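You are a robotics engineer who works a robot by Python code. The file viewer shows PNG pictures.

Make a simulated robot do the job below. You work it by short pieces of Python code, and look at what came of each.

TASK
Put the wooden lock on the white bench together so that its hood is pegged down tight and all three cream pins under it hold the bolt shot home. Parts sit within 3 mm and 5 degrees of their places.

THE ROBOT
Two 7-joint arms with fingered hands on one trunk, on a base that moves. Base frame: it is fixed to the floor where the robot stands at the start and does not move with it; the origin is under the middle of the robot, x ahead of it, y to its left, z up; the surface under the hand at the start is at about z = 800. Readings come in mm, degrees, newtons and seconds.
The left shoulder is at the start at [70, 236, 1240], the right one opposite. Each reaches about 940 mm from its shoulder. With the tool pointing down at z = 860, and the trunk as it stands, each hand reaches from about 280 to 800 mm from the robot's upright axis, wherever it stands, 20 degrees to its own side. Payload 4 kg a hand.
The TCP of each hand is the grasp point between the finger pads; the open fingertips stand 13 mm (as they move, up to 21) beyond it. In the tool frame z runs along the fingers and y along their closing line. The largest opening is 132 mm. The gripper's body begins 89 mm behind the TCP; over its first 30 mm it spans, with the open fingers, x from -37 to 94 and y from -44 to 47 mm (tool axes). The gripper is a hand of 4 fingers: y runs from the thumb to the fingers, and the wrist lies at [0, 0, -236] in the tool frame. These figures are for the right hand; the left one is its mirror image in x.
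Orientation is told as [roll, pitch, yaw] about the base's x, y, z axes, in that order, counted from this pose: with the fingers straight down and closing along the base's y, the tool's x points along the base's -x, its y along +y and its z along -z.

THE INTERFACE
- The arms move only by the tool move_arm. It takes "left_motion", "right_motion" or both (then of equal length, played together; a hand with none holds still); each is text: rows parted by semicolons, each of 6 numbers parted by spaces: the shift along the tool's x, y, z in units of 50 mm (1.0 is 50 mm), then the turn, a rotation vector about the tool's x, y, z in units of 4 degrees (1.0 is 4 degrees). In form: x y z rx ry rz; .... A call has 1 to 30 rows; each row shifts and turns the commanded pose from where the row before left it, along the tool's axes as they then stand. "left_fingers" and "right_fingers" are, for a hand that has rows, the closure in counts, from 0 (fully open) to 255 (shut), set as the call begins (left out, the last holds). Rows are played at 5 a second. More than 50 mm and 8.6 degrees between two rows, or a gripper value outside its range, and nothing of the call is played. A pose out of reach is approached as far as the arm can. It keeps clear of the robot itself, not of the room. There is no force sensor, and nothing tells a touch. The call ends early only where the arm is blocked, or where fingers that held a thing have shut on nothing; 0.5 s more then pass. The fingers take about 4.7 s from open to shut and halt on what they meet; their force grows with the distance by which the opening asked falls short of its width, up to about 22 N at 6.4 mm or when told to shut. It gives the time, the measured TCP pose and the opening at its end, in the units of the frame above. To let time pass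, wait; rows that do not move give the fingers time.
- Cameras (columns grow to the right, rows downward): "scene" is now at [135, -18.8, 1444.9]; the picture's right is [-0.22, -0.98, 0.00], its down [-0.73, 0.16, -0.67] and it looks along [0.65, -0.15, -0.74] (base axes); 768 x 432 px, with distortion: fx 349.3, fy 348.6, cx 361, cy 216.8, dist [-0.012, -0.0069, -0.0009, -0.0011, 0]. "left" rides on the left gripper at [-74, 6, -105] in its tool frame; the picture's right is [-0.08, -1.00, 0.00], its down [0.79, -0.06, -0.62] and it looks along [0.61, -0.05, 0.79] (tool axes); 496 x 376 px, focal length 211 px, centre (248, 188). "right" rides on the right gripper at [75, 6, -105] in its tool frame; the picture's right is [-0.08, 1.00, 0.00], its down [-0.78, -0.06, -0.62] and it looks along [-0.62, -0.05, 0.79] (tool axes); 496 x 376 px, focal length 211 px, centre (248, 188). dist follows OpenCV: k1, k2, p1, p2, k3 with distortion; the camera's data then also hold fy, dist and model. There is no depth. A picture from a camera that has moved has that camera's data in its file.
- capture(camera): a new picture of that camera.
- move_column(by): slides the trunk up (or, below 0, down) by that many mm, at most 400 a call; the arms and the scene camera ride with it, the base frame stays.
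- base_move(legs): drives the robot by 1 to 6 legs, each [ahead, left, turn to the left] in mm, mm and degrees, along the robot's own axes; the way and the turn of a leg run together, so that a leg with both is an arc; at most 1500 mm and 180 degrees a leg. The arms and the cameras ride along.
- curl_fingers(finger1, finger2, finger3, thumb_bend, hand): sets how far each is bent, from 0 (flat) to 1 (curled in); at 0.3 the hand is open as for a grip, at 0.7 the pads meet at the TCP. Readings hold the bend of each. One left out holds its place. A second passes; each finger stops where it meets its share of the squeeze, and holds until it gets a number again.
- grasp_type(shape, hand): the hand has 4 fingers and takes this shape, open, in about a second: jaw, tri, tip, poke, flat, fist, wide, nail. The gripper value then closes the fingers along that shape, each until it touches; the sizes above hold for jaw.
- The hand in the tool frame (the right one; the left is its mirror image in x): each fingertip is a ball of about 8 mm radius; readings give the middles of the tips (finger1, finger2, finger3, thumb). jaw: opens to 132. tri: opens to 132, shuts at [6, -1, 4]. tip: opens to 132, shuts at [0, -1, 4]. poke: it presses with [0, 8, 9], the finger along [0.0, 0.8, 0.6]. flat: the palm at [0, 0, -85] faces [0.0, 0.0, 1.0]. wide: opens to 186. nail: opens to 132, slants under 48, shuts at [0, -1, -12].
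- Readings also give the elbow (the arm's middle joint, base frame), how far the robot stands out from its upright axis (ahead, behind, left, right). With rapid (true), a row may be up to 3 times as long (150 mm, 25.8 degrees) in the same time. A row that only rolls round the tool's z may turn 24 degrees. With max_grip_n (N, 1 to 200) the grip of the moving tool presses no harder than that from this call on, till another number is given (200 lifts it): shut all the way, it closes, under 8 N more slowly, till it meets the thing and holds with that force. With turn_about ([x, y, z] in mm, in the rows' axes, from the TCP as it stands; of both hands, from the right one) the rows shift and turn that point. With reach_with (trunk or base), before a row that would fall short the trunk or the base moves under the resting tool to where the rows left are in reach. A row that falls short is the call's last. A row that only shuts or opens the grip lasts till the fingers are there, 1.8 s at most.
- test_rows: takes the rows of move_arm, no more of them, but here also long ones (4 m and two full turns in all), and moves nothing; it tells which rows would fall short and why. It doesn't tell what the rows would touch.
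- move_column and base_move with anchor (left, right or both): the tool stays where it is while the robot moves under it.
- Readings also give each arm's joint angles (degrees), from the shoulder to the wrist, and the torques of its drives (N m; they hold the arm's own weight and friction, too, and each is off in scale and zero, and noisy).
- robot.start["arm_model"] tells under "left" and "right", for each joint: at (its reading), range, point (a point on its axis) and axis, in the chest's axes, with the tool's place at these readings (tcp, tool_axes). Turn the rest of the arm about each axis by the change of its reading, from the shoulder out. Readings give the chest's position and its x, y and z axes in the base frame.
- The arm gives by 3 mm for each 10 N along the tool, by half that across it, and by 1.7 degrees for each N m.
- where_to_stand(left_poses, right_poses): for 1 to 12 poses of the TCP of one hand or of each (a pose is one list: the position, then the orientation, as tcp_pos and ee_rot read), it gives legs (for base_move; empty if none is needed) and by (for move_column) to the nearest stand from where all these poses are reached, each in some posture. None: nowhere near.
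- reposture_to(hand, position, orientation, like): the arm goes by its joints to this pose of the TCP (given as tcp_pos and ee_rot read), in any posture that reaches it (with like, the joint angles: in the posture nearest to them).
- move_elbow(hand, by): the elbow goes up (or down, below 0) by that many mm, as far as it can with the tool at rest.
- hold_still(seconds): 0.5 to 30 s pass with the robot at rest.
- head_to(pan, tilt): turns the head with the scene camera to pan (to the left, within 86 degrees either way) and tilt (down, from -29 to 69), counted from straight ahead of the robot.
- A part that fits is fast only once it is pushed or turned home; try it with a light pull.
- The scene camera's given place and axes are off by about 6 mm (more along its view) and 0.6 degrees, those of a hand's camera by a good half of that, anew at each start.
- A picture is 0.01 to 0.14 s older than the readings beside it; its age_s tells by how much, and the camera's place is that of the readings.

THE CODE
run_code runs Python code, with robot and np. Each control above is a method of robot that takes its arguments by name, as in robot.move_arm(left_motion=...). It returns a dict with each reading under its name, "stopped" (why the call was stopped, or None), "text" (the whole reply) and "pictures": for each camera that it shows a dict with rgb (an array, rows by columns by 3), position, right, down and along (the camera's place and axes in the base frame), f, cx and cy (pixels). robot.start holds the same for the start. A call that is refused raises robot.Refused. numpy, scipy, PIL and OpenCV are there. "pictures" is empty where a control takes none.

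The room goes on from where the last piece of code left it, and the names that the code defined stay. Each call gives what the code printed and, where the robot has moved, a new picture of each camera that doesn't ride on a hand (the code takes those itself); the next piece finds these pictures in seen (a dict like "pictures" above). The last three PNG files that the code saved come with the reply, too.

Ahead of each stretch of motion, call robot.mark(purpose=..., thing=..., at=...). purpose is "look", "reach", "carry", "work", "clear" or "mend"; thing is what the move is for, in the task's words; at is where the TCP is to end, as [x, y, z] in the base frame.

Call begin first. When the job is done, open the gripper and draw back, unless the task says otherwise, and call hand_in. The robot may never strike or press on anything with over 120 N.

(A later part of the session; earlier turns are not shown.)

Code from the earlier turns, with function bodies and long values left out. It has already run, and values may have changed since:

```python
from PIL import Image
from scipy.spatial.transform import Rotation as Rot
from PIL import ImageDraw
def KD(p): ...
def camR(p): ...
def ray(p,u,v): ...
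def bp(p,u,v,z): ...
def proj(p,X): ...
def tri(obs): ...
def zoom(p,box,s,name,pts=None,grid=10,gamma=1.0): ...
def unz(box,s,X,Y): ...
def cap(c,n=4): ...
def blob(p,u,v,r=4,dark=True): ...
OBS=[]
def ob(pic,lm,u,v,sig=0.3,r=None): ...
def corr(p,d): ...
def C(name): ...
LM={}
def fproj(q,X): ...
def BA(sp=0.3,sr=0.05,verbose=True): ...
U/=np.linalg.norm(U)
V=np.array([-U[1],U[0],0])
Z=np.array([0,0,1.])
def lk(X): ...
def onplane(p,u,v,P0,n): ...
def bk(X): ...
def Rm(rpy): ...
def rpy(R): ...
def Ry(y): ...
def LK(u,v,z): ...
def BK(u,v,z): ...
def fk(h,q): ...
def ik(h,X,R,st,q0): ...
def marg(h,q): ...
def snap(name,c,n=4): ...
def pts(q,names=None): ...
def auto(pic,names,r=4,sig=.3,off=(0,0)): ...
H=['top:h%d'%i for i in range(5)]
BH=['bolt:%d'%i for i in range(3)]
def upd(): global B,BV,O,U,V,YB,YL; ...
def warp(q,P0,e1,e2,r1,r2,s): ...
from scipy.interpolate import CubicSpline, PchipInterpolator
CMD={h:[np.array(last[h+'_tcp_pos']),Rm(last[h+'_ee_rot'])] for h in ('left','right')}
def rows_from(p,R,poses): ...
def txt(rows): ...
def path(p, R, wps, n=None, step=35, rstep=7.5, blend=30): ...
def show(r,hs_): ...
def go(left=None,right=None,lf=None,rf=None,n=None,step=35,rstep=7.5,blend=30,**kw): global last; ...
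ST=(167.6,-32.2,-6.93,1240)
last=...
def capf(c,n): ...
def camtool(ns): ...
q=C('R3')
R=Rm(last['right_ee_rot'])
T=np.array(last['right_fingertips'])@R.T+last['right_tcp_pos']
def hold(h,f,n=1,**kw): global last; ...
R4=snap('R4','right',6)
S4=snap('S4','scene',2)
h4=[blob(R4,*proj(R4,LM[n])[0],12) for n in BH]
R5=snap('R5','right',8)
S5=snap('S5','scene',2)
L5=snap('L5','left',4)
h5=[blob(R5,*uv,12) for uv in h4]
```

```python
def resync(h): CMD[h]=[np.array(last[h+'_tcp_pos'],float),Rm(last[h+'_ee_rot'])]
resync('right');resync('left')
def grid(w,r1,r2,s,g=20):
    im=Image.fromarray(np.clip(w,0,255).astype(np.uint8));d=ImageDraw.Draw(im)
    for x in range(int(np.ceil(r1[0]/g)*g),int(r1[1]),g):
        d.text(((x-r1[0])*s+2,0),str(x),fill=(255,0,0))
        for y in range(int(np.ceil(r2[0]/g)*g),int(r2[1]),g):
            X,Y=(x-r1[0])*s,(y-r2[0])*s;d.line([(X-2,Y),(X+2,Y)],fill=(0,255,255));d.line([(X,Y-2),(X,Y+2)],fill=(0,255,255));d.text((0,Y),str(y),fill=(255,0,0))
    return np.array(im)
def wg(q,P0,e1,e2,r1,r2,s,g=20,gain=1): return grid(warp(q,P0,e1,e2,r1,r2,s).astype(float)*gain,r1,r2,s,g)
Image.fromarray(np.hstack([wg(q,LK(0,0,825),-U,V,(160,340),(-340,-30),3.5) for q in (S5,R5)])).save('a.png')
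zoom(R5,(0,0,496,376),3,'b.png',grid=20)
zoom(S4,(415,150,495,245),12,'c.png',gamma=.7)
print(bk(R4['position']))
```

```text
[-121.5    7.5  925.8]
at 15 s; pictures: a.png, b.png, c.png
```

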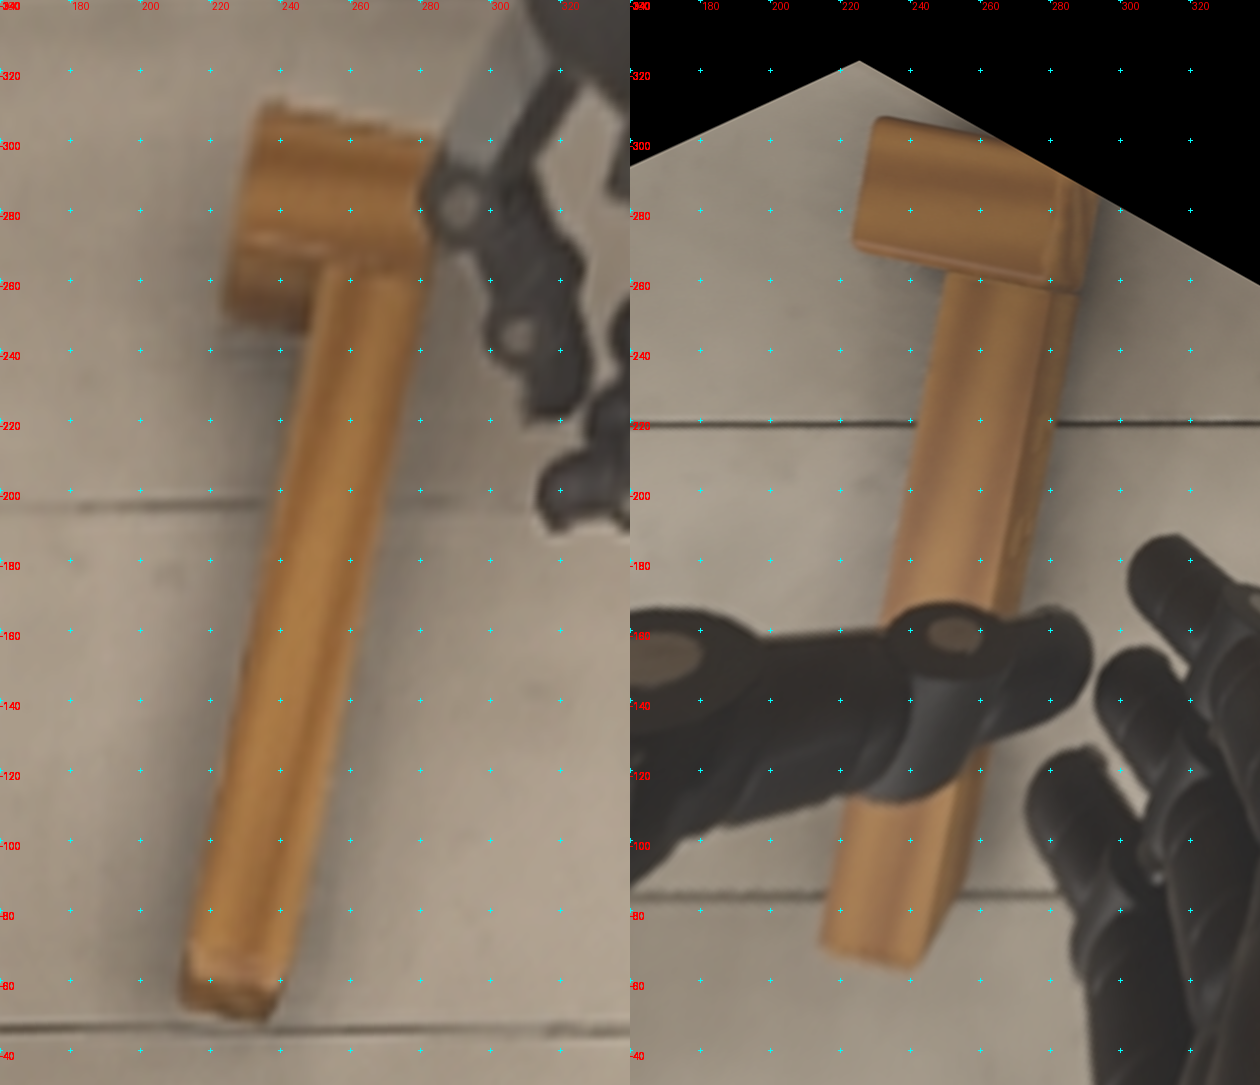

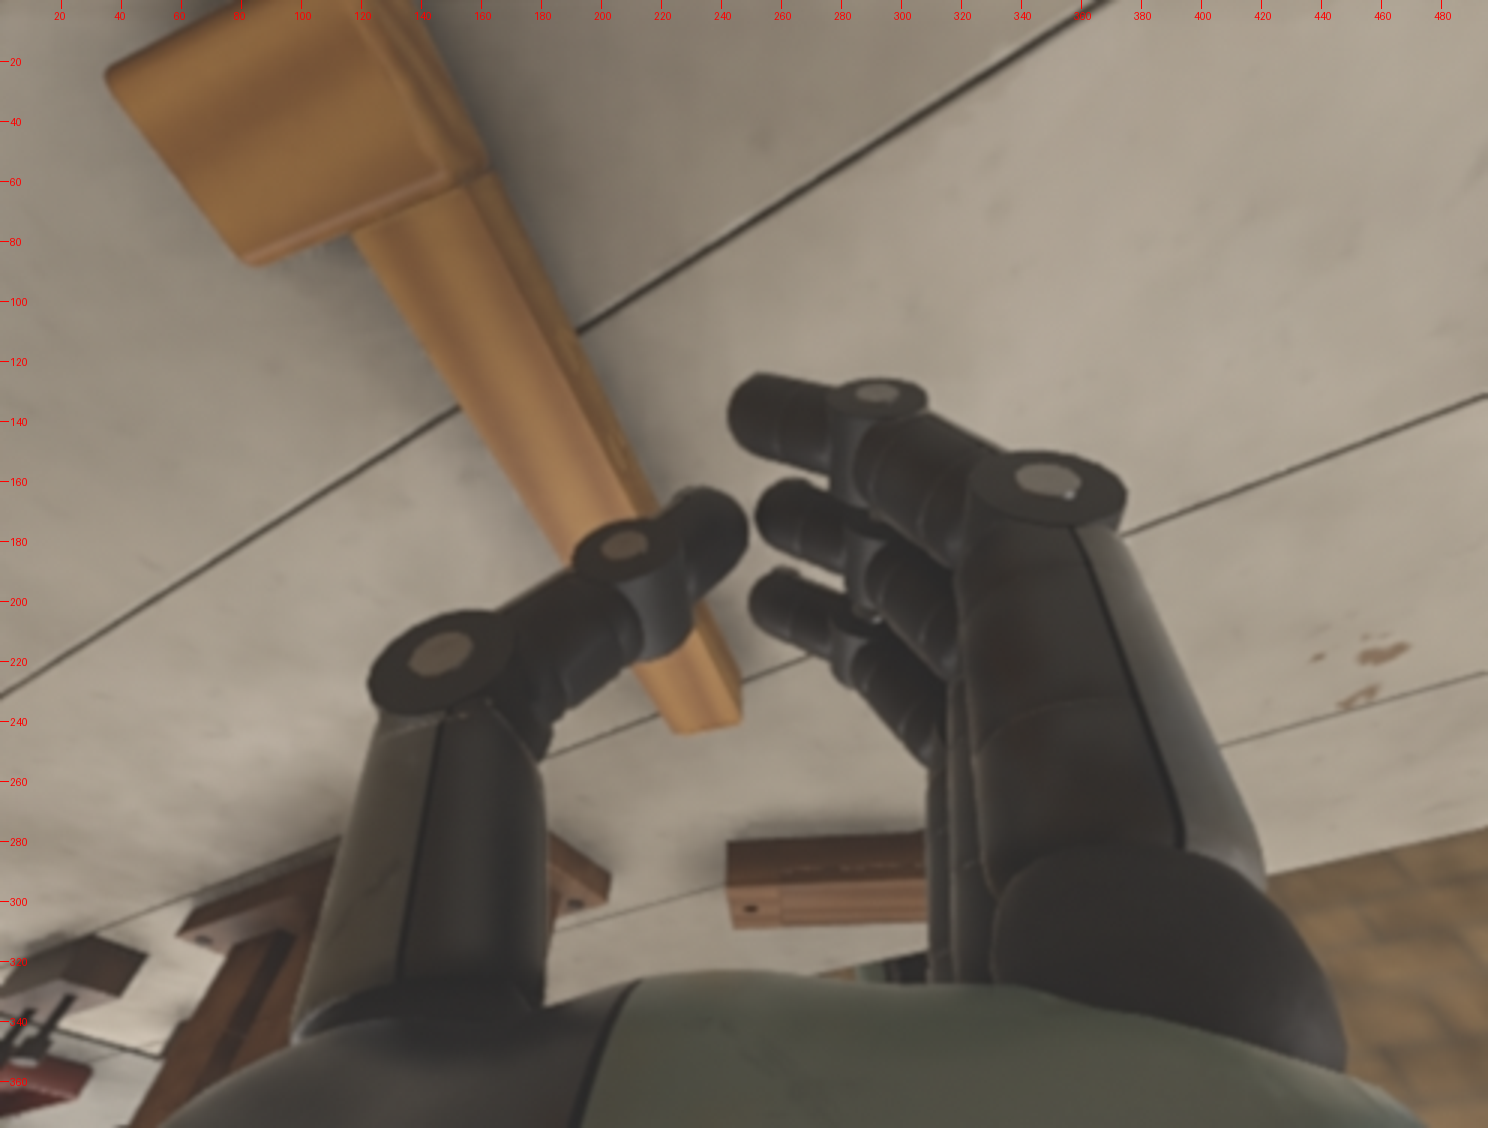

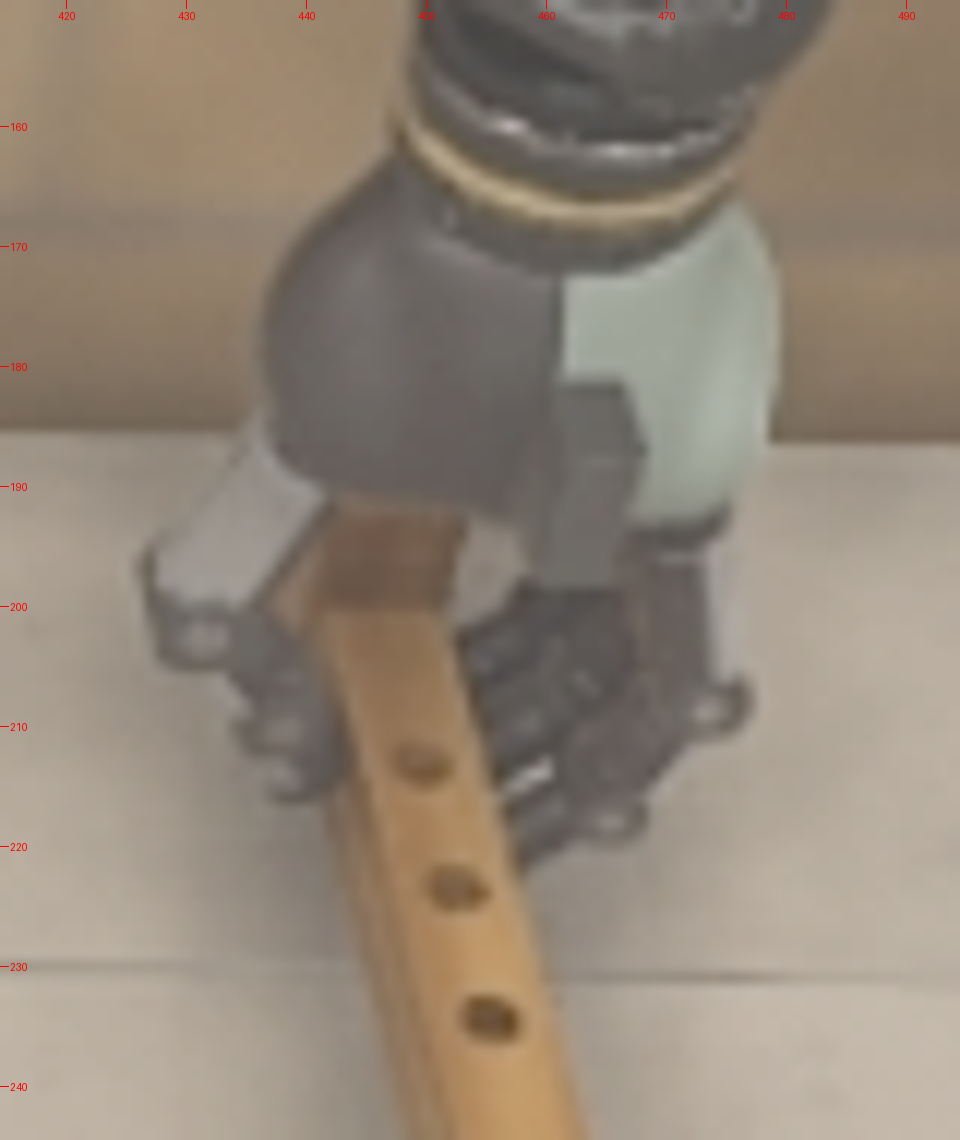

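```python
auto('R5',['scr:FR','hood:1','tab:s2'],5,.4);ob('R5','tab:s4',*blob(R5,460,217,12),.7)
auto('S5',H+['scr:FR','scr:FL','hood:1','hood:2'],5);auto('S5',['tab:s2','tab:s3'],3)
auto('L5',H,7,off=(1,-1));auto('L5',['scr:FL','scr:FR','hood:1','hood:2','tab:s1'],4)
BA(.8,.12,False);upd();R5=C('R5');S5=C('S5');print(LM['tab:s1'])
Y2=148.6;B2=np.array([np.cos(np.radians(Y2)),np.sin(np.radians(Y2)),0]);BV2=np.array([-B2[1],B2[0],0]);K0=LK(-264,-262,0)
Image.fromarray(np.vstack([wg(q,K0+Z*z,B2,-BV2,(-60,220),(-30,60),5,10) for q,z in ((S5,829),(R5,829),(R5,824))])).save('a.png')
```

```text
Traceback (most recent call last):
  File "code25", line 4, in <module>
    auto('L5',H,7,off=(1,-1));auto('L5',['scr:FL','scr:FR','hood:1','hood:2','tab:s1'],4)
    ~~~~^^^^^^^^^^^^^^^^^^^^^
  File "code12", line 5, in auto
    u,v=proj(q,LM[n])[0]+off; ob(pic,n,u,v,sig,r)
                              ~~^^^^^^^^^^^^^^^^^
  File "code5", line 6, in ob
    if r: u,v=blob(PICS[pic][1],u,v,r)
              ~~~~^^^^^^^^^^^^^^^^^^^^
  File "code3", line 9, in blob
    bg=np.median(np.r_[w[0],w[-1],w[:,0],w[:,-1]])
                       ~^^^
IndexError: index 0 is out of bounds for axis 0 with size 0
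at 15 s; pictures: none, as the robot has not moved
```

```python
auto('L5',H[:4],7,off=(1,-1));auto('L5',['scr:FL','scr:FR','hood:1','hood:2','tab:s1'],4)
BA(.8,.12,False);upd();R5=C('R5');S5=C('S5');print(LM['tab:s1'])
Y2=148.6;B2=np.array([np.cos(np.radians(Y2)),np.sin(np.radians(Y2)),0]);BV2=np.array([-B2[1],B2[0],0]);K0=LK(-264,-262,0)
Image.fromarray(np.vstack([wg(q,K0+Z*z,B2,-BV2,(-60,220),(-30,60),5,10) for q,z in ((S5,829),(R5,829),(R5,824))])).save('a.png')
```

```text
scene [-1.38 -3.59 -1.01 -0.49 -0.19  0.23] +- [1.76 1.98 2.07 0.15 0.15 0.15]
right [ 1.95  0.65  0.57  0.15 -0.21  0.47] +- [0.77 1.24 1.5  0.12 0.12 0.15]
left [-1.46  0.42  4.61 -0.12  0.31 -0.08] +- [1.28 1.43 1.91 0.15 0.15 0.14]
R5 rms 1.86 [ 0.22  0.27  0.69  0.01  0.03 -0.05] [('scr:FR', array([4.37, 0.33])), ('tab:s4', array([-0.07, -2.7 ]))]
O [639.  -65.8 935.6] YL 69.01 YB 161.68 [array([-62.9,  -0. ]), array([-32. ,   0.1]), array([-0.1, -0.1]), array([32.,  0.]), array([62.9,  0. ])]
[ 472.8 -311.   801.3]
at 15 s; pictures: a.png
```

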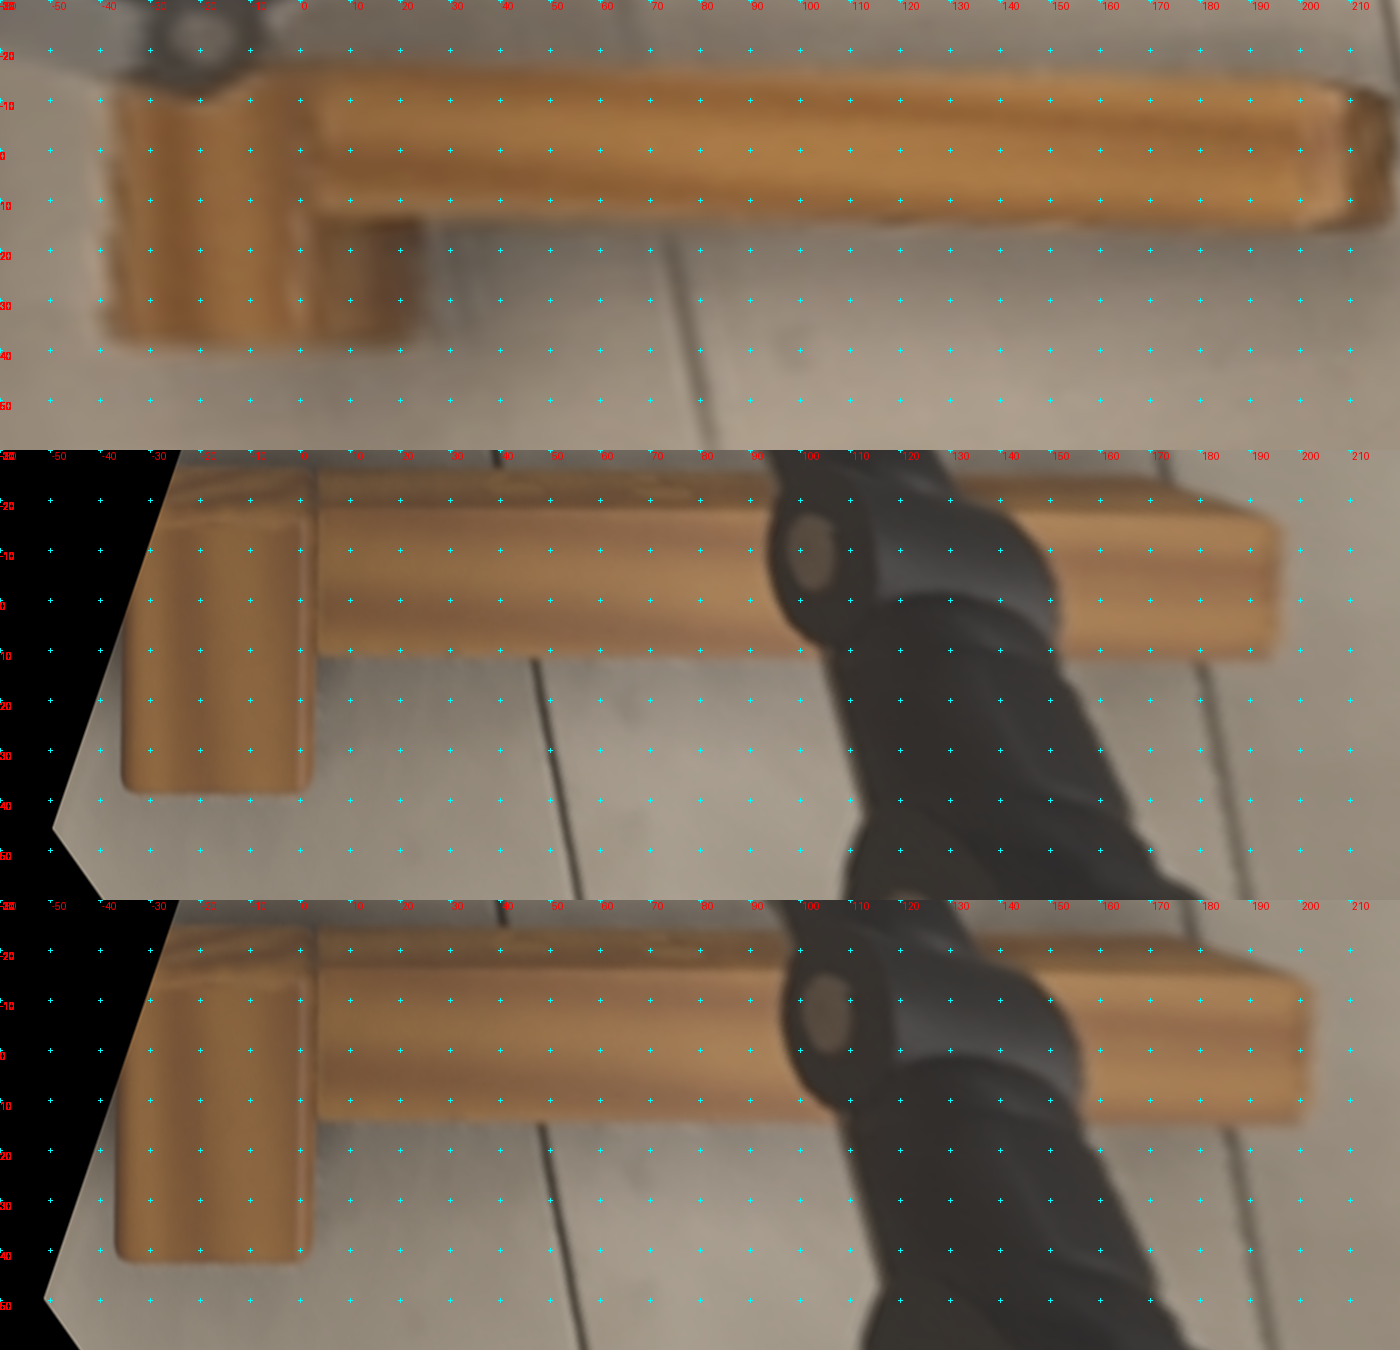

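```python
OBS[:]=[o for o in OBS if not(o[0]=='R5' and o[1] in('scr:FR','tab:s4'))];ob('R5','scr:FR',191.2,300.7,.5)
Y2=148.2;B2=np.array([np.cos(np.radians(Y2)),np.sin(np.radians(Y2)),0]);BV2=np.array([-B2[1],B2[0],0])
def rv(a,deg): return Rot.from_rotvec(np.array(a)*np.radians(deg)).as_matrix()
PIN=K0-16.7*B2-27.3*BV2+816*Z; PIV=K0-16.7*B2+17.5*BV2+801.3*Z
TP=np.array([0,-1.5,4.5])
# roll about -B2 lifts the left side
Rs=rv(-B2,-27)@rv(BV2,6)@Ry(Y2-90)
def rollpose(th,thh=None):
    R=rv(-B2,th if thh is None else thh)@Rs;P_=PIV+rv(-B2,th)@(PIN-PIV);return P_-R@TP,R
for th in (0,40,82):
    p,R=rollpose(th);print(th,lk(p),rpy(R),'wrist',lk(p+R@[0,0,-236]),'body',lk(p+R@[0,-50,-120]),'knuckle',lk(p+R@[0,-70,-40]),'cam',lk(p+R@[94,6,-90]))
p,R=rollpose(0)
route=[(p-R[:,2]*45,R),(p,R)]+[rollpose(t) for t in (20,40,60,82)]
print(robot.test_rows(right_motion=txt(rows_from(*CMD['right'],route)))['text'])
for p_,R_ in path(*CMD['right'],route[:1],13): print(lk(p_),lk(p_+R_@[0,-85,5])[1].round(),lk(p_+R_@[94,0,-105])[1].round())
```

```text
0 [-238.  -282.   819.8] [-6.  27.  58.2] wrist [-128.7 -277.7 1029. ] body [-189.5 -329.1  930.8] knuckle [-229.3 -350.3  861.8] cam [-277.8 -258.7  941.7]
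40 [-260.5 -277.7  845.6] [ -6.  -13.   58.2] wrist [-307.7 -243.5 1074.3] body [-295.  -308.9  966.9] knuckle [-283.2 -340.   891.5] cam [-367.2 -241.6  911. ]
82 [-295.6 -271.   850.2] [ -6.  -55.   58.2] wrist [-479.8 -210.7  984.8] body [-402.8 -288.3  921.6] knuckle [-345.8 -328.   877.2] cam [-417.2 -232.1  824.2]
right hand would fall short: row 1, 2, 3 (row 1: joint 3 at its end (1 is at the shoulder); short by 16.0 mm and 8.0 degrees; another posture of the arm reaches the last pose; with reach_with the robot looks for a place from which the rows are in reach)
right fingertips at the last pose, as now bent (base frame): [[774.0, -441.0, 829.0], [780.0, -429.0, 848.0], [788.0, -419.0, 866.0], [795.0, -442.0, 850.0]]
[-304.3 -184.   880.1] -223.0 -266.0
[-298.  -191.1  878.6] -237.0 -265.0
[-290.1 -199.9  876.7] -254.0 -264.0
[-282.1 -208.7  874.9] -270.0 -262.0
[-274.2 -217.6  873. ] -285.0 -260.0
[-266.3 -226.4  871.2] -300.0 -258.0
[-258.4 -235.2  869.3] -313.0 -256.0
[-250.5 -244.1  867.5] -325.0 -255.0
[-242.5 -252.9  865.6] -336.0 -255.0
[-234.6 -261.7  863.8] -347.0 -256.0
[-226.7 -270.6  861.9] -356.0 -259.0
[-220.4 -277.6  860.5] -362.0 -262.0
[-217.2 -281.2  859.7] -365.0 -264.0
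at 15 s; pictures: scene
```

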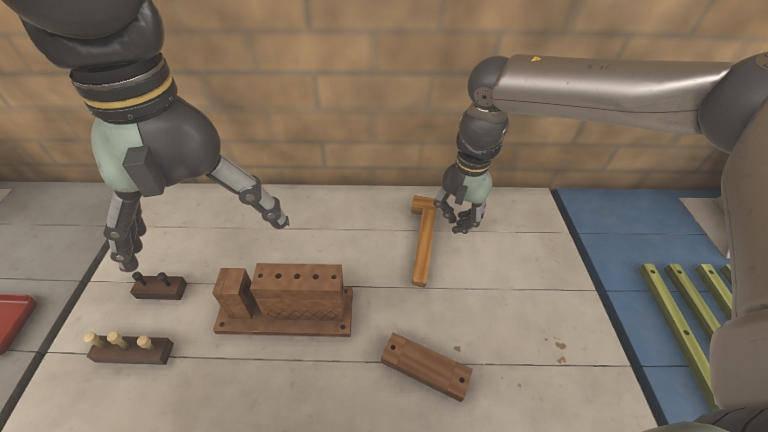

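```python
for lean,tilt in [(20,6),(20,10),(15,6),(15,10),(10,6)]:
    Rs=rv(-B2,-lean)@rv(BV2,tilt)@Ry(Y2-90);p,R=rollpose(0)
    route=[(p+Z*36,R),(p,R)]+[rollpose(t) for t in (20,40,60,78)]
    print(lean,tilt,robot.test_rows(right_motion=txt(rows_from(*CMD['right'],route)))['text'].split('\n')[0],ik('right',p,R,ST,np.array([95,20,-125,60,-60,20,0]))[:2])
```

```text
20 6 every row is in reach (array([  83.5,   -4.2, -147. ,   20. ,  -73.4,   32.8,  -34.9]), np.float64(5.243949131176296))
20 10 every row is in reach (array([  85.7,    0.4, -134.5,   28.6,  -74.6,   16.9,  -33.7]), np.float64(0.02375984843751801))
15 6 every row is in reach (array([  87.2,    2.7, -136.6,   30. ,  -71.2,   24.8,  -33.1]), np.float64(0.02190513097548567))
15 10 every row is in reach (array([  87.5,    9. , -122.7,   39.3,  -73.8,    7.2,  -32.5]), np.float64(0.007048517483056437))
10 6 every row is in reach (array([  88.1,   11. , -123.5,   38.5,  -71.4,   14.2,  -34.1]), np.float64(0.007444852588170096))
at 15 s; pictures: scene
```

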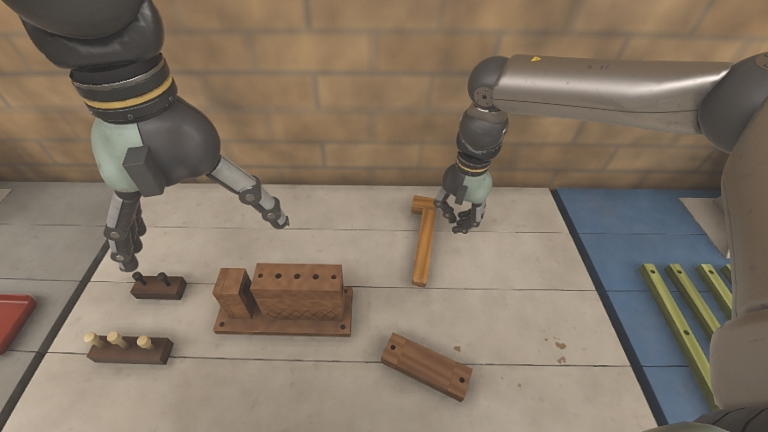

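```python
robot.mark(purpose='mend',thing='bolt',at=[float(v) for v in rollpose(0)[0]])
last=robot.grasp_type(shape='tip',hand='right');show(last,['right']);print(last['right_fingertips'],last['right_bend'])
def kk(X): d=X-K0;return np.array([d@B2,-d@BV2,X[2]])
for lean,tilt in [(18,9),(16,6)]:
  Rs=rv(-B2,-lean)@rv(BV2,tilt)@Ry(Y2-90)
  for th in (0,40,78):
    p,R=rollpose(th);print(lean,tilt,th,[kk(p+R@np.array(t)) for t in last['right_fingertips']])
```

```text
t 15.9 stopped None chest [171.9, -32.5, 1239.4]
right tcp [697.8, -417.4, 880.4] [0.1, -0.1, 134.6] cmd [ 697.4 -417.5  880.8] [  0.1   0.  134.6] gap 132.1 q [100.5, 44.9, -115.0, 87.7, -72.7, 8.1, -99.1]
[[23.5, 95.0, -6.0], [0.2, 70.9, 7.0], [-23.5, 94.2, -5.0], [-0.8, -67.9, 6.0]] [0.1, 0.31, 0.09, 0.32]
18 9 0 [array([ 80.3,   3.5, 818.8]), array([ 54.4,  22.8, 802.9]), array([ 79.3,  47.9, 803.4]), array([-82.5,  30.8, 824.2])]
18 9 40 [array([ 80.3, -12.6, 828.2]), array([ 54.4,  12.4, 828.5]), array([ 79.3,  31.3, 845. ]), array([-82.5,   4.8, 849.9])]
18 9 78 [array([ 80.3, -30.2, 825.5]), array([ 54.4, -10.7, 841.1]), array([ 79.3,  -6. , 865.7]), array([-82.5, -29.9, 853.3])]
16 6 0 [array([ 80.4,   4.8, 822.8]), array([ 55. ,  24.3, 806.4]), array([ 79.5,  49.7, 809. ]), array([-82.9,  29.6, 821. ])]
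16 6 40 [array([ 80.4, -14.2, 832.1]), array([ 55. ,  11.3, 832.1]), array([ 79.5,  29.1, 850.4]), array([-82.9,   5.9, 846.7])]
16 6 78 [array([ 80.4, -33.9, 827.6]), array([ 55. , -13.8, 843.3]), array([ 79.5, -11. , 868.7]), array([-82.9, -27. , 851.4])]
at 16 s; pictures: scene
```

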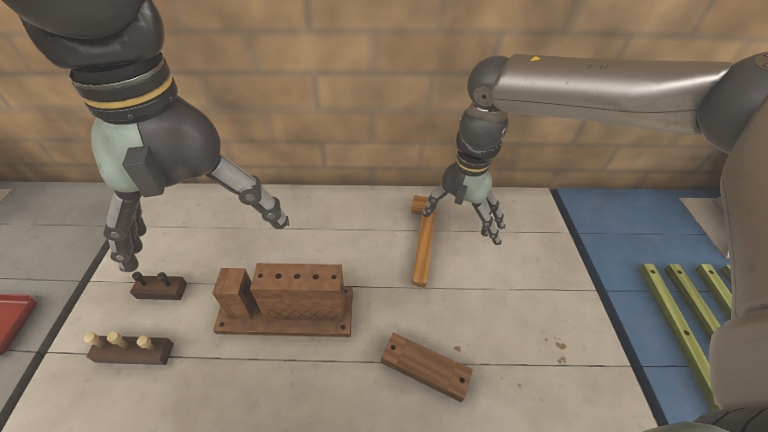

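```python
PIN=K0-16.7*B2-27.5*BV2+818*Z
Rs=rv(-B2,-16)@rv(BV2,4)@Ry(Y2-90-5)
for th in (0,40,76):
    p,R=rollpose(th);print(th,[kk(p+R@np.array(t)) for t in ([23,103,-13],[-23,103,-13],[94,20,-95],[94,-10,-95])],'wrist',lk(p+R@[0,0,-236]),lk(p+R@[0,-66,-40]))
p,R=rollpose(0)
route=[(p+Z*32,R),(p,R)]+[rollpose(t) for t in (20,40,60,76)]
t=robot.test_rows(right_motion=txt(rows_from(*CMD['right'],route)))['text'];print(t)
if t.startswith('every'):
    go(right=route[:1],rf=140)
    print(last['right_fingertips'],last['right_bend'])
    R6=snap('R6','right',4);T=np.array(last['right_fingertips'])@Rm(last['right_ee_rot']).T+last['right_tcp_pos'];print([kk(t) for t in T])
    KC=[K0+a*B2-b*BV2+829*Z for a in(-36,2.5) for b in(-17.5,38.7)]
    zoom(R6,(0,0,496,376),3,'a.png',proj(R6,np.r_[T,KC]),grid=20)
```

```text
0 [array([ 90.4,  17. , 831.5]), array([ 86.4,  61.1, 819.1]), array([ 19.8, -33.9, 936.7]), array([-10. , -35.9, 939.4])] wrist [-171.6 -278.  1048.5] [-243.6 -345.   866.5]
40 [array([ 90.4, -10.5, 846.6]), array([ 86.4,  31.3, 865.5]), array([  19.8, -117.1,  894.5]), array([ -10. , -120.4,  895.3])] wrist [-353.3 -243.4 1062.1] [-297.  -334.8  885.4]
76 [array([ 90.4, -38.4, 842.1]), array([ 86.4, -15.8, 881.9]), array([  19.8, -152.9,  818.1]), array([ -10. , -156. ,  816.9])] wrist [-490.  -217.2  969. ] [-345.3 -325.6  868.6]
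every row is in reach
right fingertips at the last pose, as now bent (base frame): [[702.0, -391.0, 839.0], [735.0, -388.0, 852.0], [717.0, -374.0, 879.0], [846.0, -474.0, 846.0]]
t 19.3 stopped None chest [173.1, -32.1, 1238.6]
right tcp [819.5, -388.6, 854.3] [-5.3, 15.5, 53.0] cmd [ 817.  -389.4  854.2] [-5.4 15.6 53. ] gap 59.6 q [88.3, 0.5, -134.3, 22.8, -79.3, 26.2, -36.0]
[[22.3, 101.6, -11.2], [-0.1, 36.6, 3.9], [-23.2, 97.9, -7.9], [-0.6, -39.9, 4.4]] [0.01, 0.52, 0.04, 0.52]
[array([ 87.1,  19.2, 862. ]), array([ 19.5,  32.3, 847.3]), array([ 79.2,  61.7, 847. ]), array([-56.6,  27.6, 853.5])]
at 19 s; pictures: scene, a.png
```

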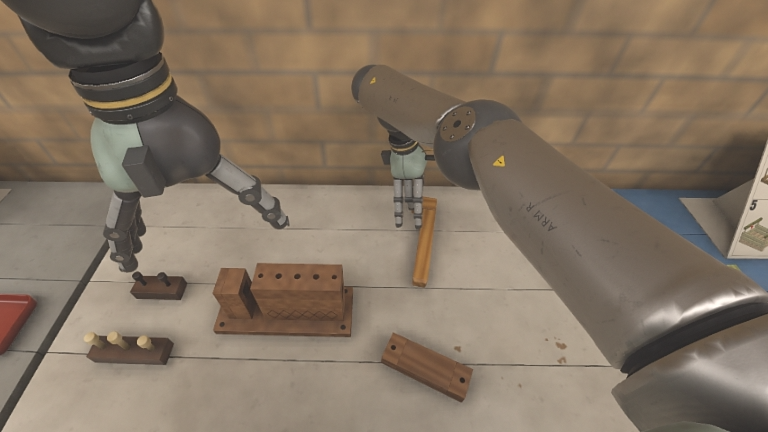

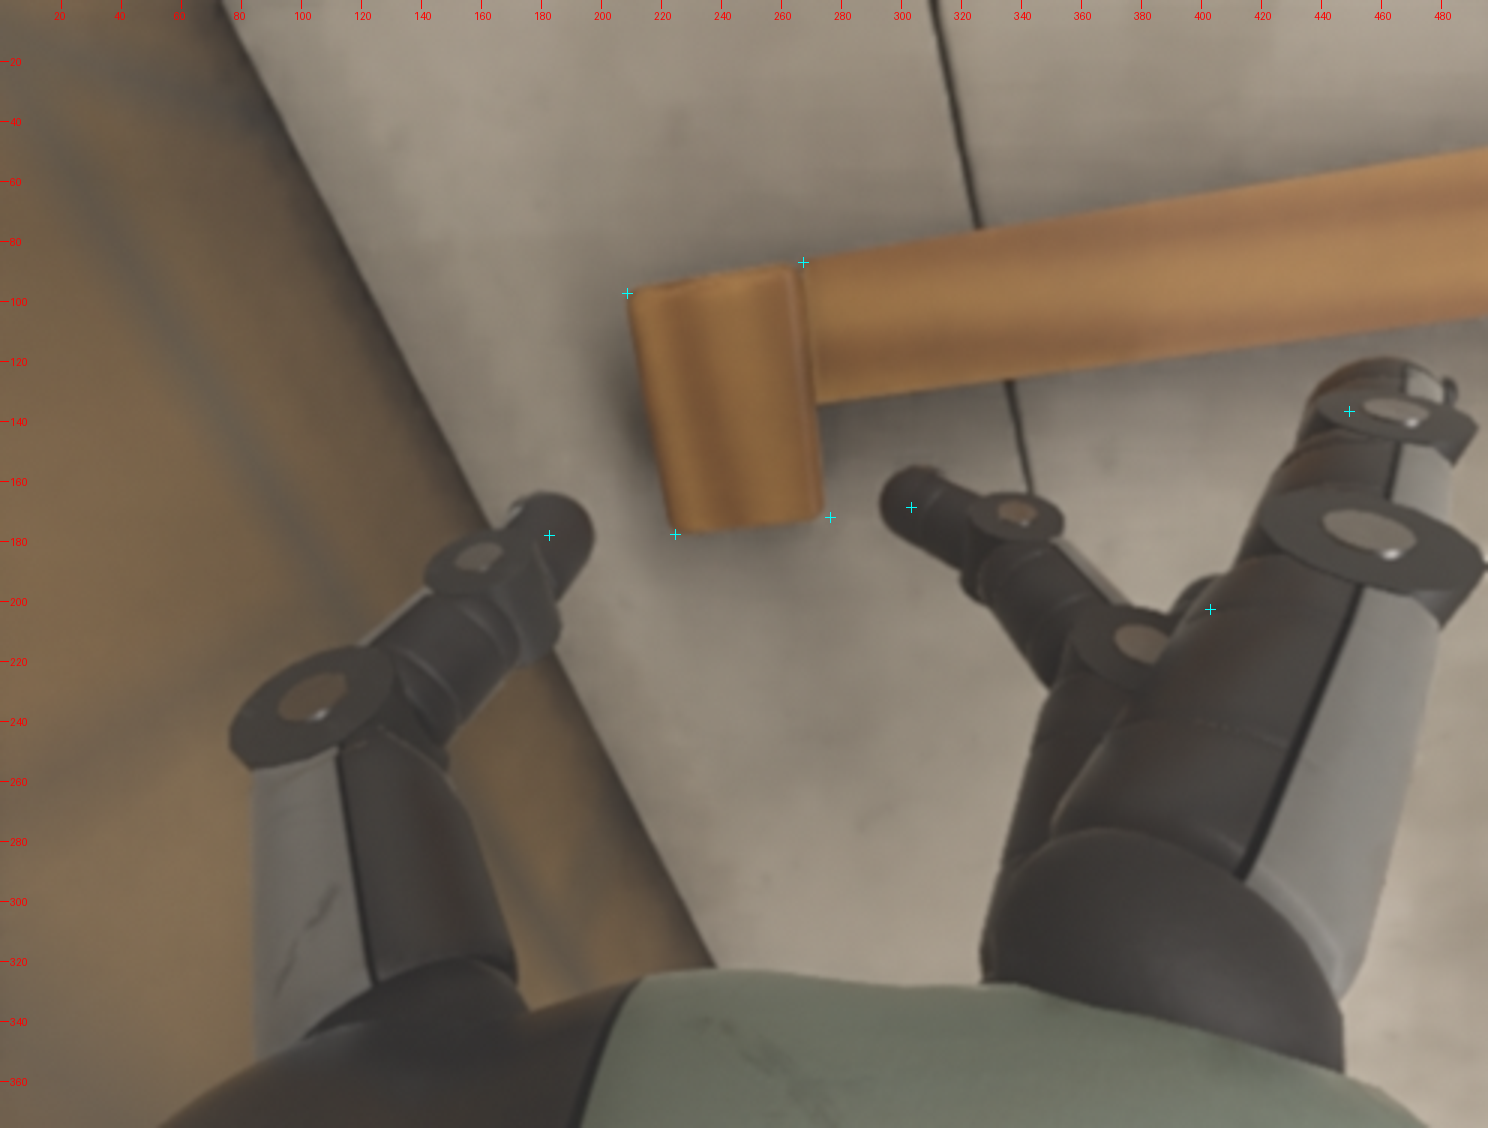

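```python
CMD['right'][0]=CMD['right'][0]+[2,.7,0]
p,R=CMD['right']
go(right=[(p-30.5*Z+1*B2,R)],n=4,rf=160)
hold('right',255,max_grip_n=8)
R7=snap('R7','right',4);T=np.array(last['right_fingertips'])@Rm(last['right_ee_rot']).T+last['right_tcp_pos'];print([kk(t) for t in T])
zoom(R7,(0,0,496,376),3,'a.png',proj(R7,np.r_[T,KC]),grid=20)
```

```text
t 20.7 stopped None chest [173.1, -31.9, 1238.6]
right tcp [817.0, -388.4, 823.7] [-5.3, 15.6, 53.0] cmd [ 818.1 -388.2  823.7] [-5.4 15.6 53. ] gap 49.2 q [85.3, -1.3, -141.5, 21.3, -74.2, 32.0, -32.2]
t 22.3 stopped None chest [173.1, -31.7, 1238.6]
right tcp [816.6, -388.2, 824.0] [-5.3, 15.7, 52.9] cmd [ 818.1 -388.2  823.7] [-5.4 15.6 53. ] gap 35.2 q [85.3, -1.3, -141.7, 21.3, -74.2, 32.3, -32.2]
[[22.6, 93.6, -4.8], [0.2, 24.1, 5.4], [-23.5, 89.3, -1.6], [0.5, -27.6, 3.7]]
[array([ 81.4,  15.7, 826.4]), array([  9.7,  29.6, 816.7]), array([ 72.8,  58.7, 811.2]), array([-41.6,  26.4, 823. ])]
at 22 s; pictures: scene, a.png
```

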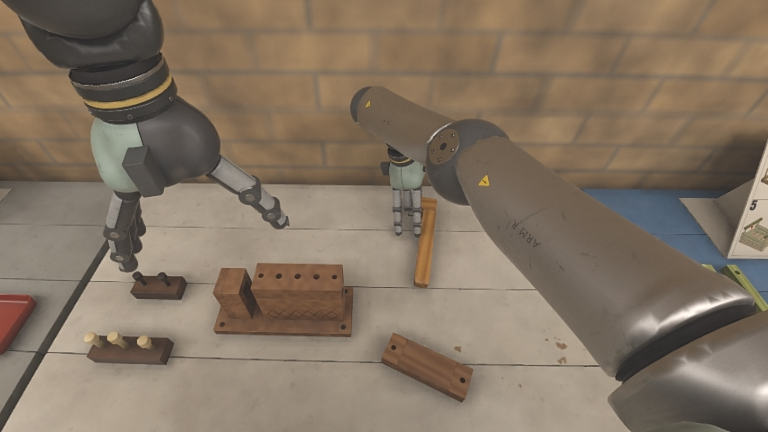

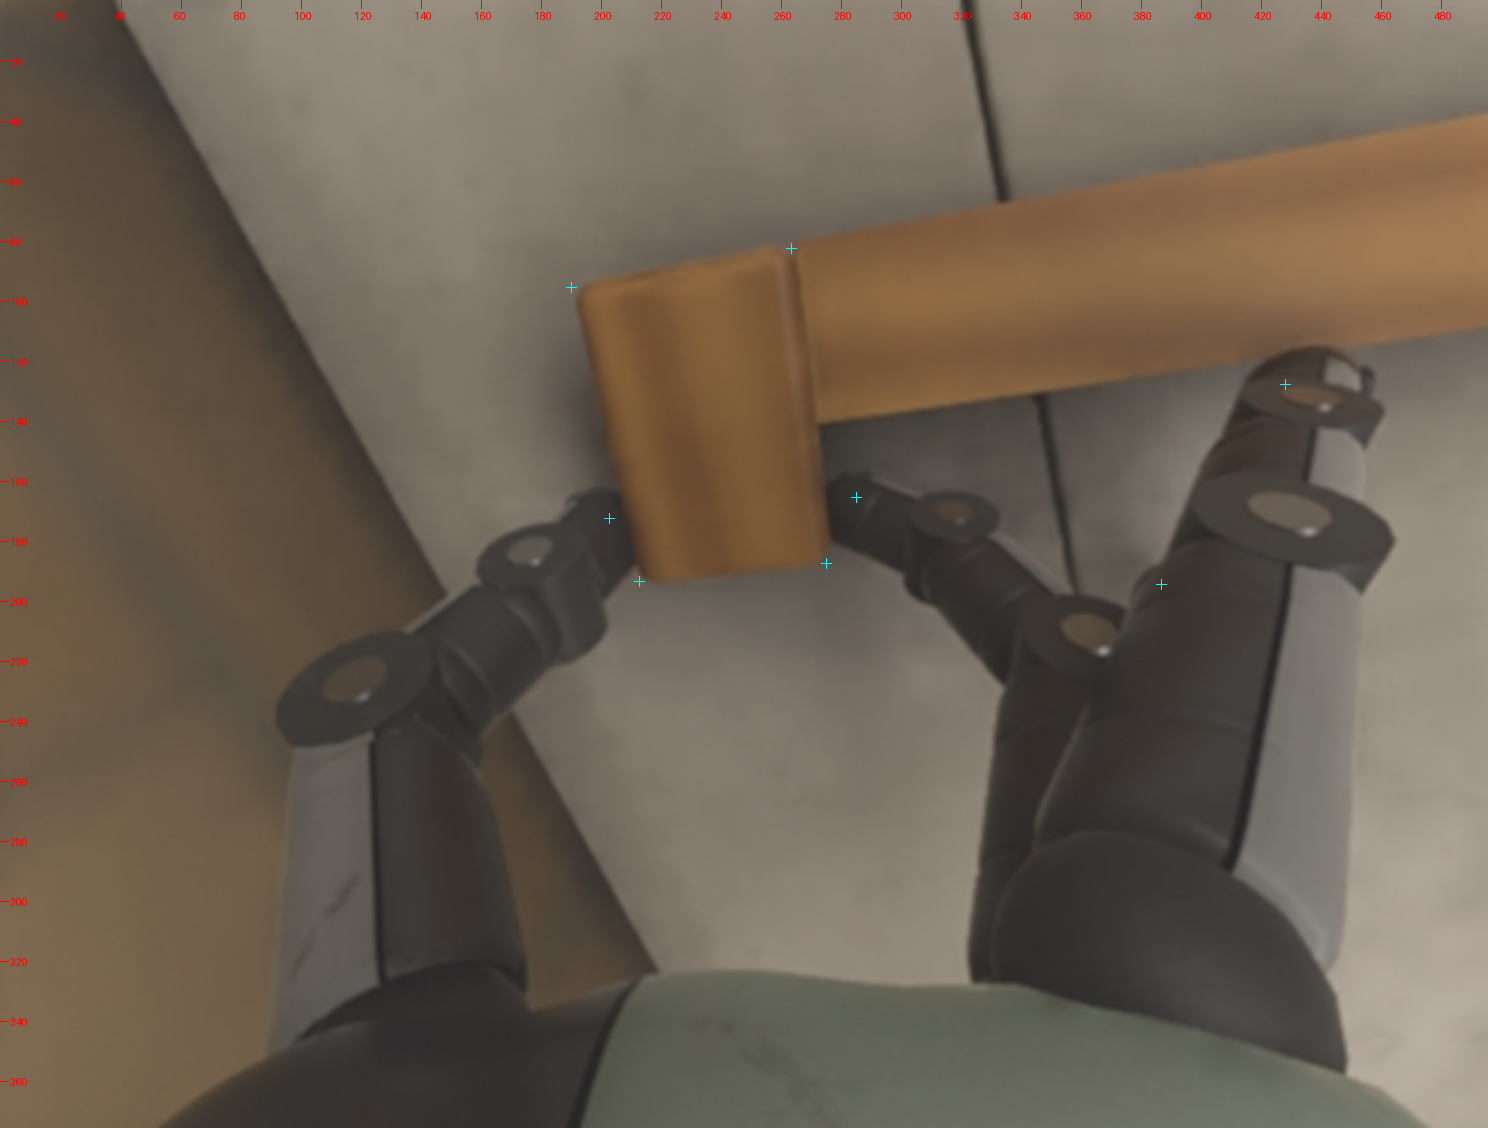

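```python
def play(h,poses,f=None,**kw):
    global last
    a={h+'_motion':txt(rows_from(*CMD[h],poses))}
    if f is not None:a[h+'_fingers']=int(f)
    last=robot.move_arm(**a,**kw);CMD[h]=[np.array(poses[-1][0]),poses[-1][1]];show(last,[h]);print(last[h+'_fingertips'])
    if last['stopped']: resync(h)
def ease(n):
    w=np.ones(n);w[0]=w[-1]=.4;w[1]=w[-2]=.8;return np.cumsum(w)/w.sum()
p0,R0_=CMD['right']
play('right',[(PIV+rv(-B2,76*t)@(p0-PIV),rv(-B2,76*t)@R0_) for t in ease(18)])
R8=snap('R8','right',4);S8=snap('S8','scene',2);T=np.array(last['right_fingertips'])@Rm(last['right_ee_rot']).T+last['right_tcp_pos'];print([kk(t) for t in T])
zoom(R8,(0,0,496,376),3,'a.png',proj(R8,T),grid=20);zoom(S8,(390,160,530,300),7,'b.png')
```

```text
t 26.6 stopped None chest [171.9, -32.7, 1239.3]
right tcp [785.1, -437.5, 854.7] [5.7, -60.0, 47.5] cmd [ 787.5 -437.6  853.3] [  4.7 -60.   48.2] gap 35.4 q [65.7, 60.1, -92.4, 67.2, -19.3, 43.1, -33.3]
[[23.2, 88.5, -1.4], [0.2, 24.1, 5.4], [-22.7, 77.6, 3.0], [0.0, -29.2, 4.9]]
[array([ 77. , -32.5, 839.7]), array([ 10.5, -21.8, 853. ]), array([ 61.7,  -7.3, 876.7]), array([-42.5, -27.5, 850.8])]
at 27 s; pictures: scene, a.png, b.png
```

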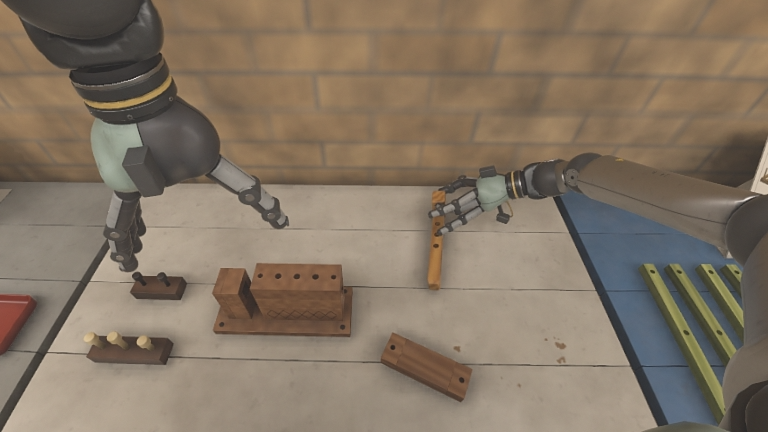

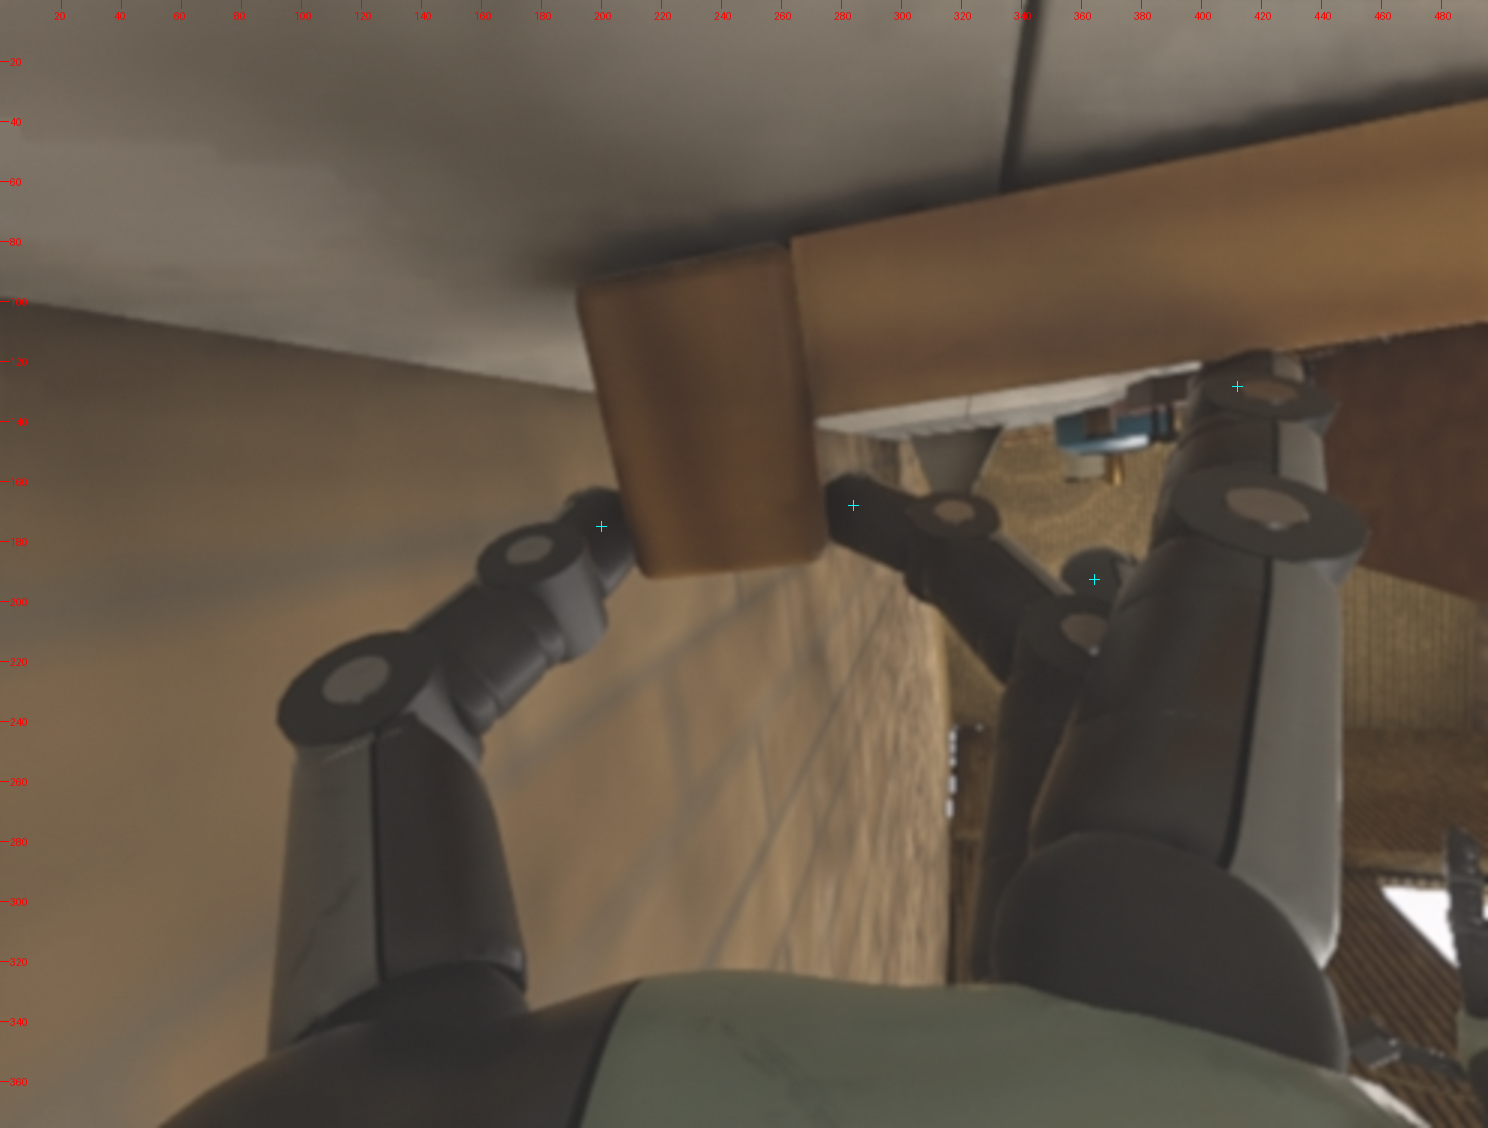

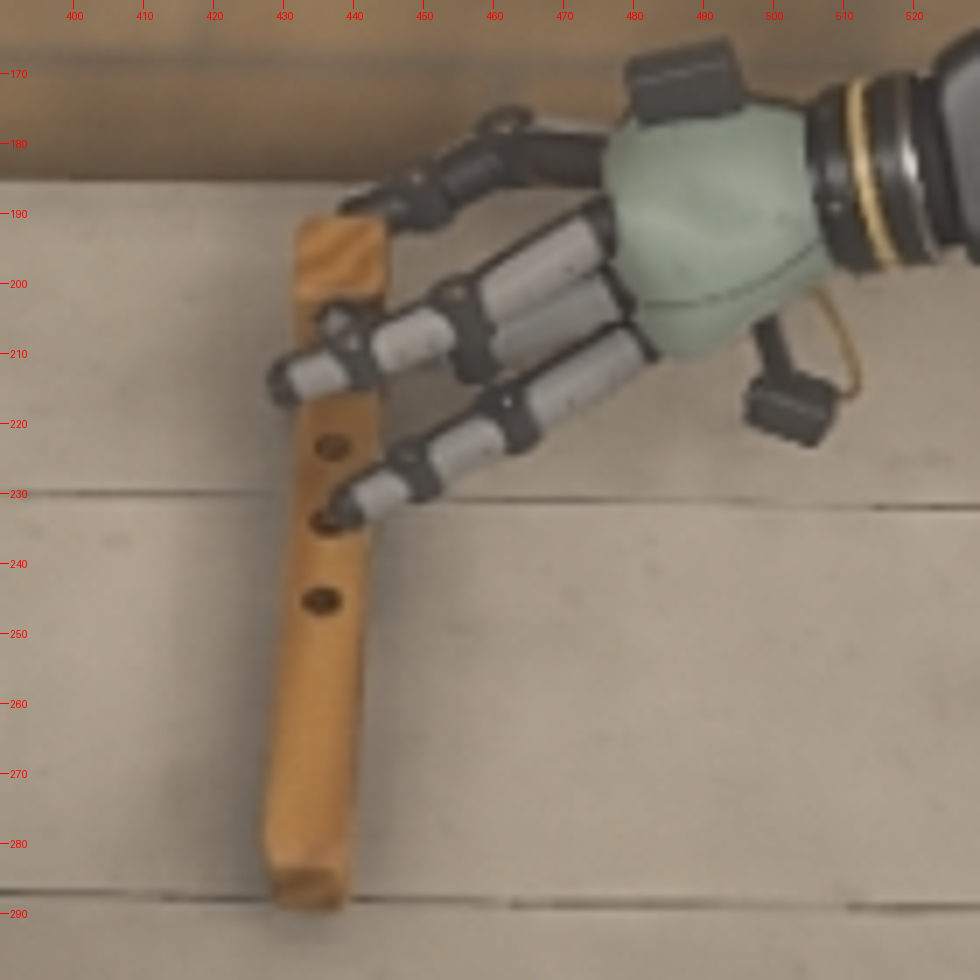

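```python
hold('right',150)
p,R=CMD['right']
def slerp_path(p,R,wps,n,blend=.15):
    from scipy.spatial.transform import Slerp
    Ps=np.array([p]+[w[0] for w in wps]);Rs_=Rot.from_matrix([R]+[w[1] for w in wps])
    seg=np.maximum(np.linalg.norm(np.diff(Ps,axis=0),axis=1)/18,np.degrees((Rs_[:-1].inv()*Rs_[1:]).magnitude())/7.5);s=np.r_[0,np.cumsum(seg)]/seg.sum()
    sl=Slerp(s,Rs_);pc=PchipInterpolator(s,Ps);n=n or int(np.ceil(seg.sum()+1.7))
    return [(pc(min(t,1)),sl(min(t,s[-1])).as_matrix()) for t in ease(n)]
G=K0+55*B2+30*BV2+885*Z
ps=slerp_path(p,R,[(p+30*Z,rv(-B2,-8)@R),(G,Ry(Y2))],None)
print([round(min(lk(a+b@np.array(t))[1] for t in ([94,0,-105],[0,-66,-40],[0,-55,-236],[55,0,-236]))) for a,b in ps])
play('right',ps)
R9=snap('R9','right',6);S9=snap('S9','scene',2)
zoom(R9,(0,0,496,376),3,'a.png',grid=20);zoom(S9,(390,160,530,300),7,'b.png')
```

```text
t 28.3 stopped None chest [171.9, -32.7, 1239.3]
right tcp [785.2, -437.4, 854.5] [4.9, -60.0, 48.1] cmd [ 787.5 -437.6  853.3] [  4.7 -60.   48.2] gap 54.2 q [65.5, 60.3, -92.3, 67.6, -19.0, 42.7, -33.5]
[[23.8, 99.1, -9.5], [-0.1, 34.8, 5.2], [-22.5, 101.4, -11.4], [0.2, -36.7, 4.0]]
[-326, -326, -328, -331, -332, -331, -329, -325, -321, -318, -317, -320, -320, -318, -313, -306, -299, -295]
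t 32.4 stopped None chest [173.5, -32.0, 1238.3]
right tcp [726.0, -402.7, 886.4] [0.1, 0.0, 148.3] cmd [ 726.5 -402.6  885. ] [  0.    0.  148.2] gap 54.2 q [106.4, 37.2, -126.1, 83.3, -65.4, 15.6, -109.8]
[[23.3, 102.5, -12.1], [-0.1, 34.8, 5.2], [-23.3, 102.6, -12.6], [0.2, -36.7, 4.0]]
at 32 s; pictures: scene, a.png, b.png
```

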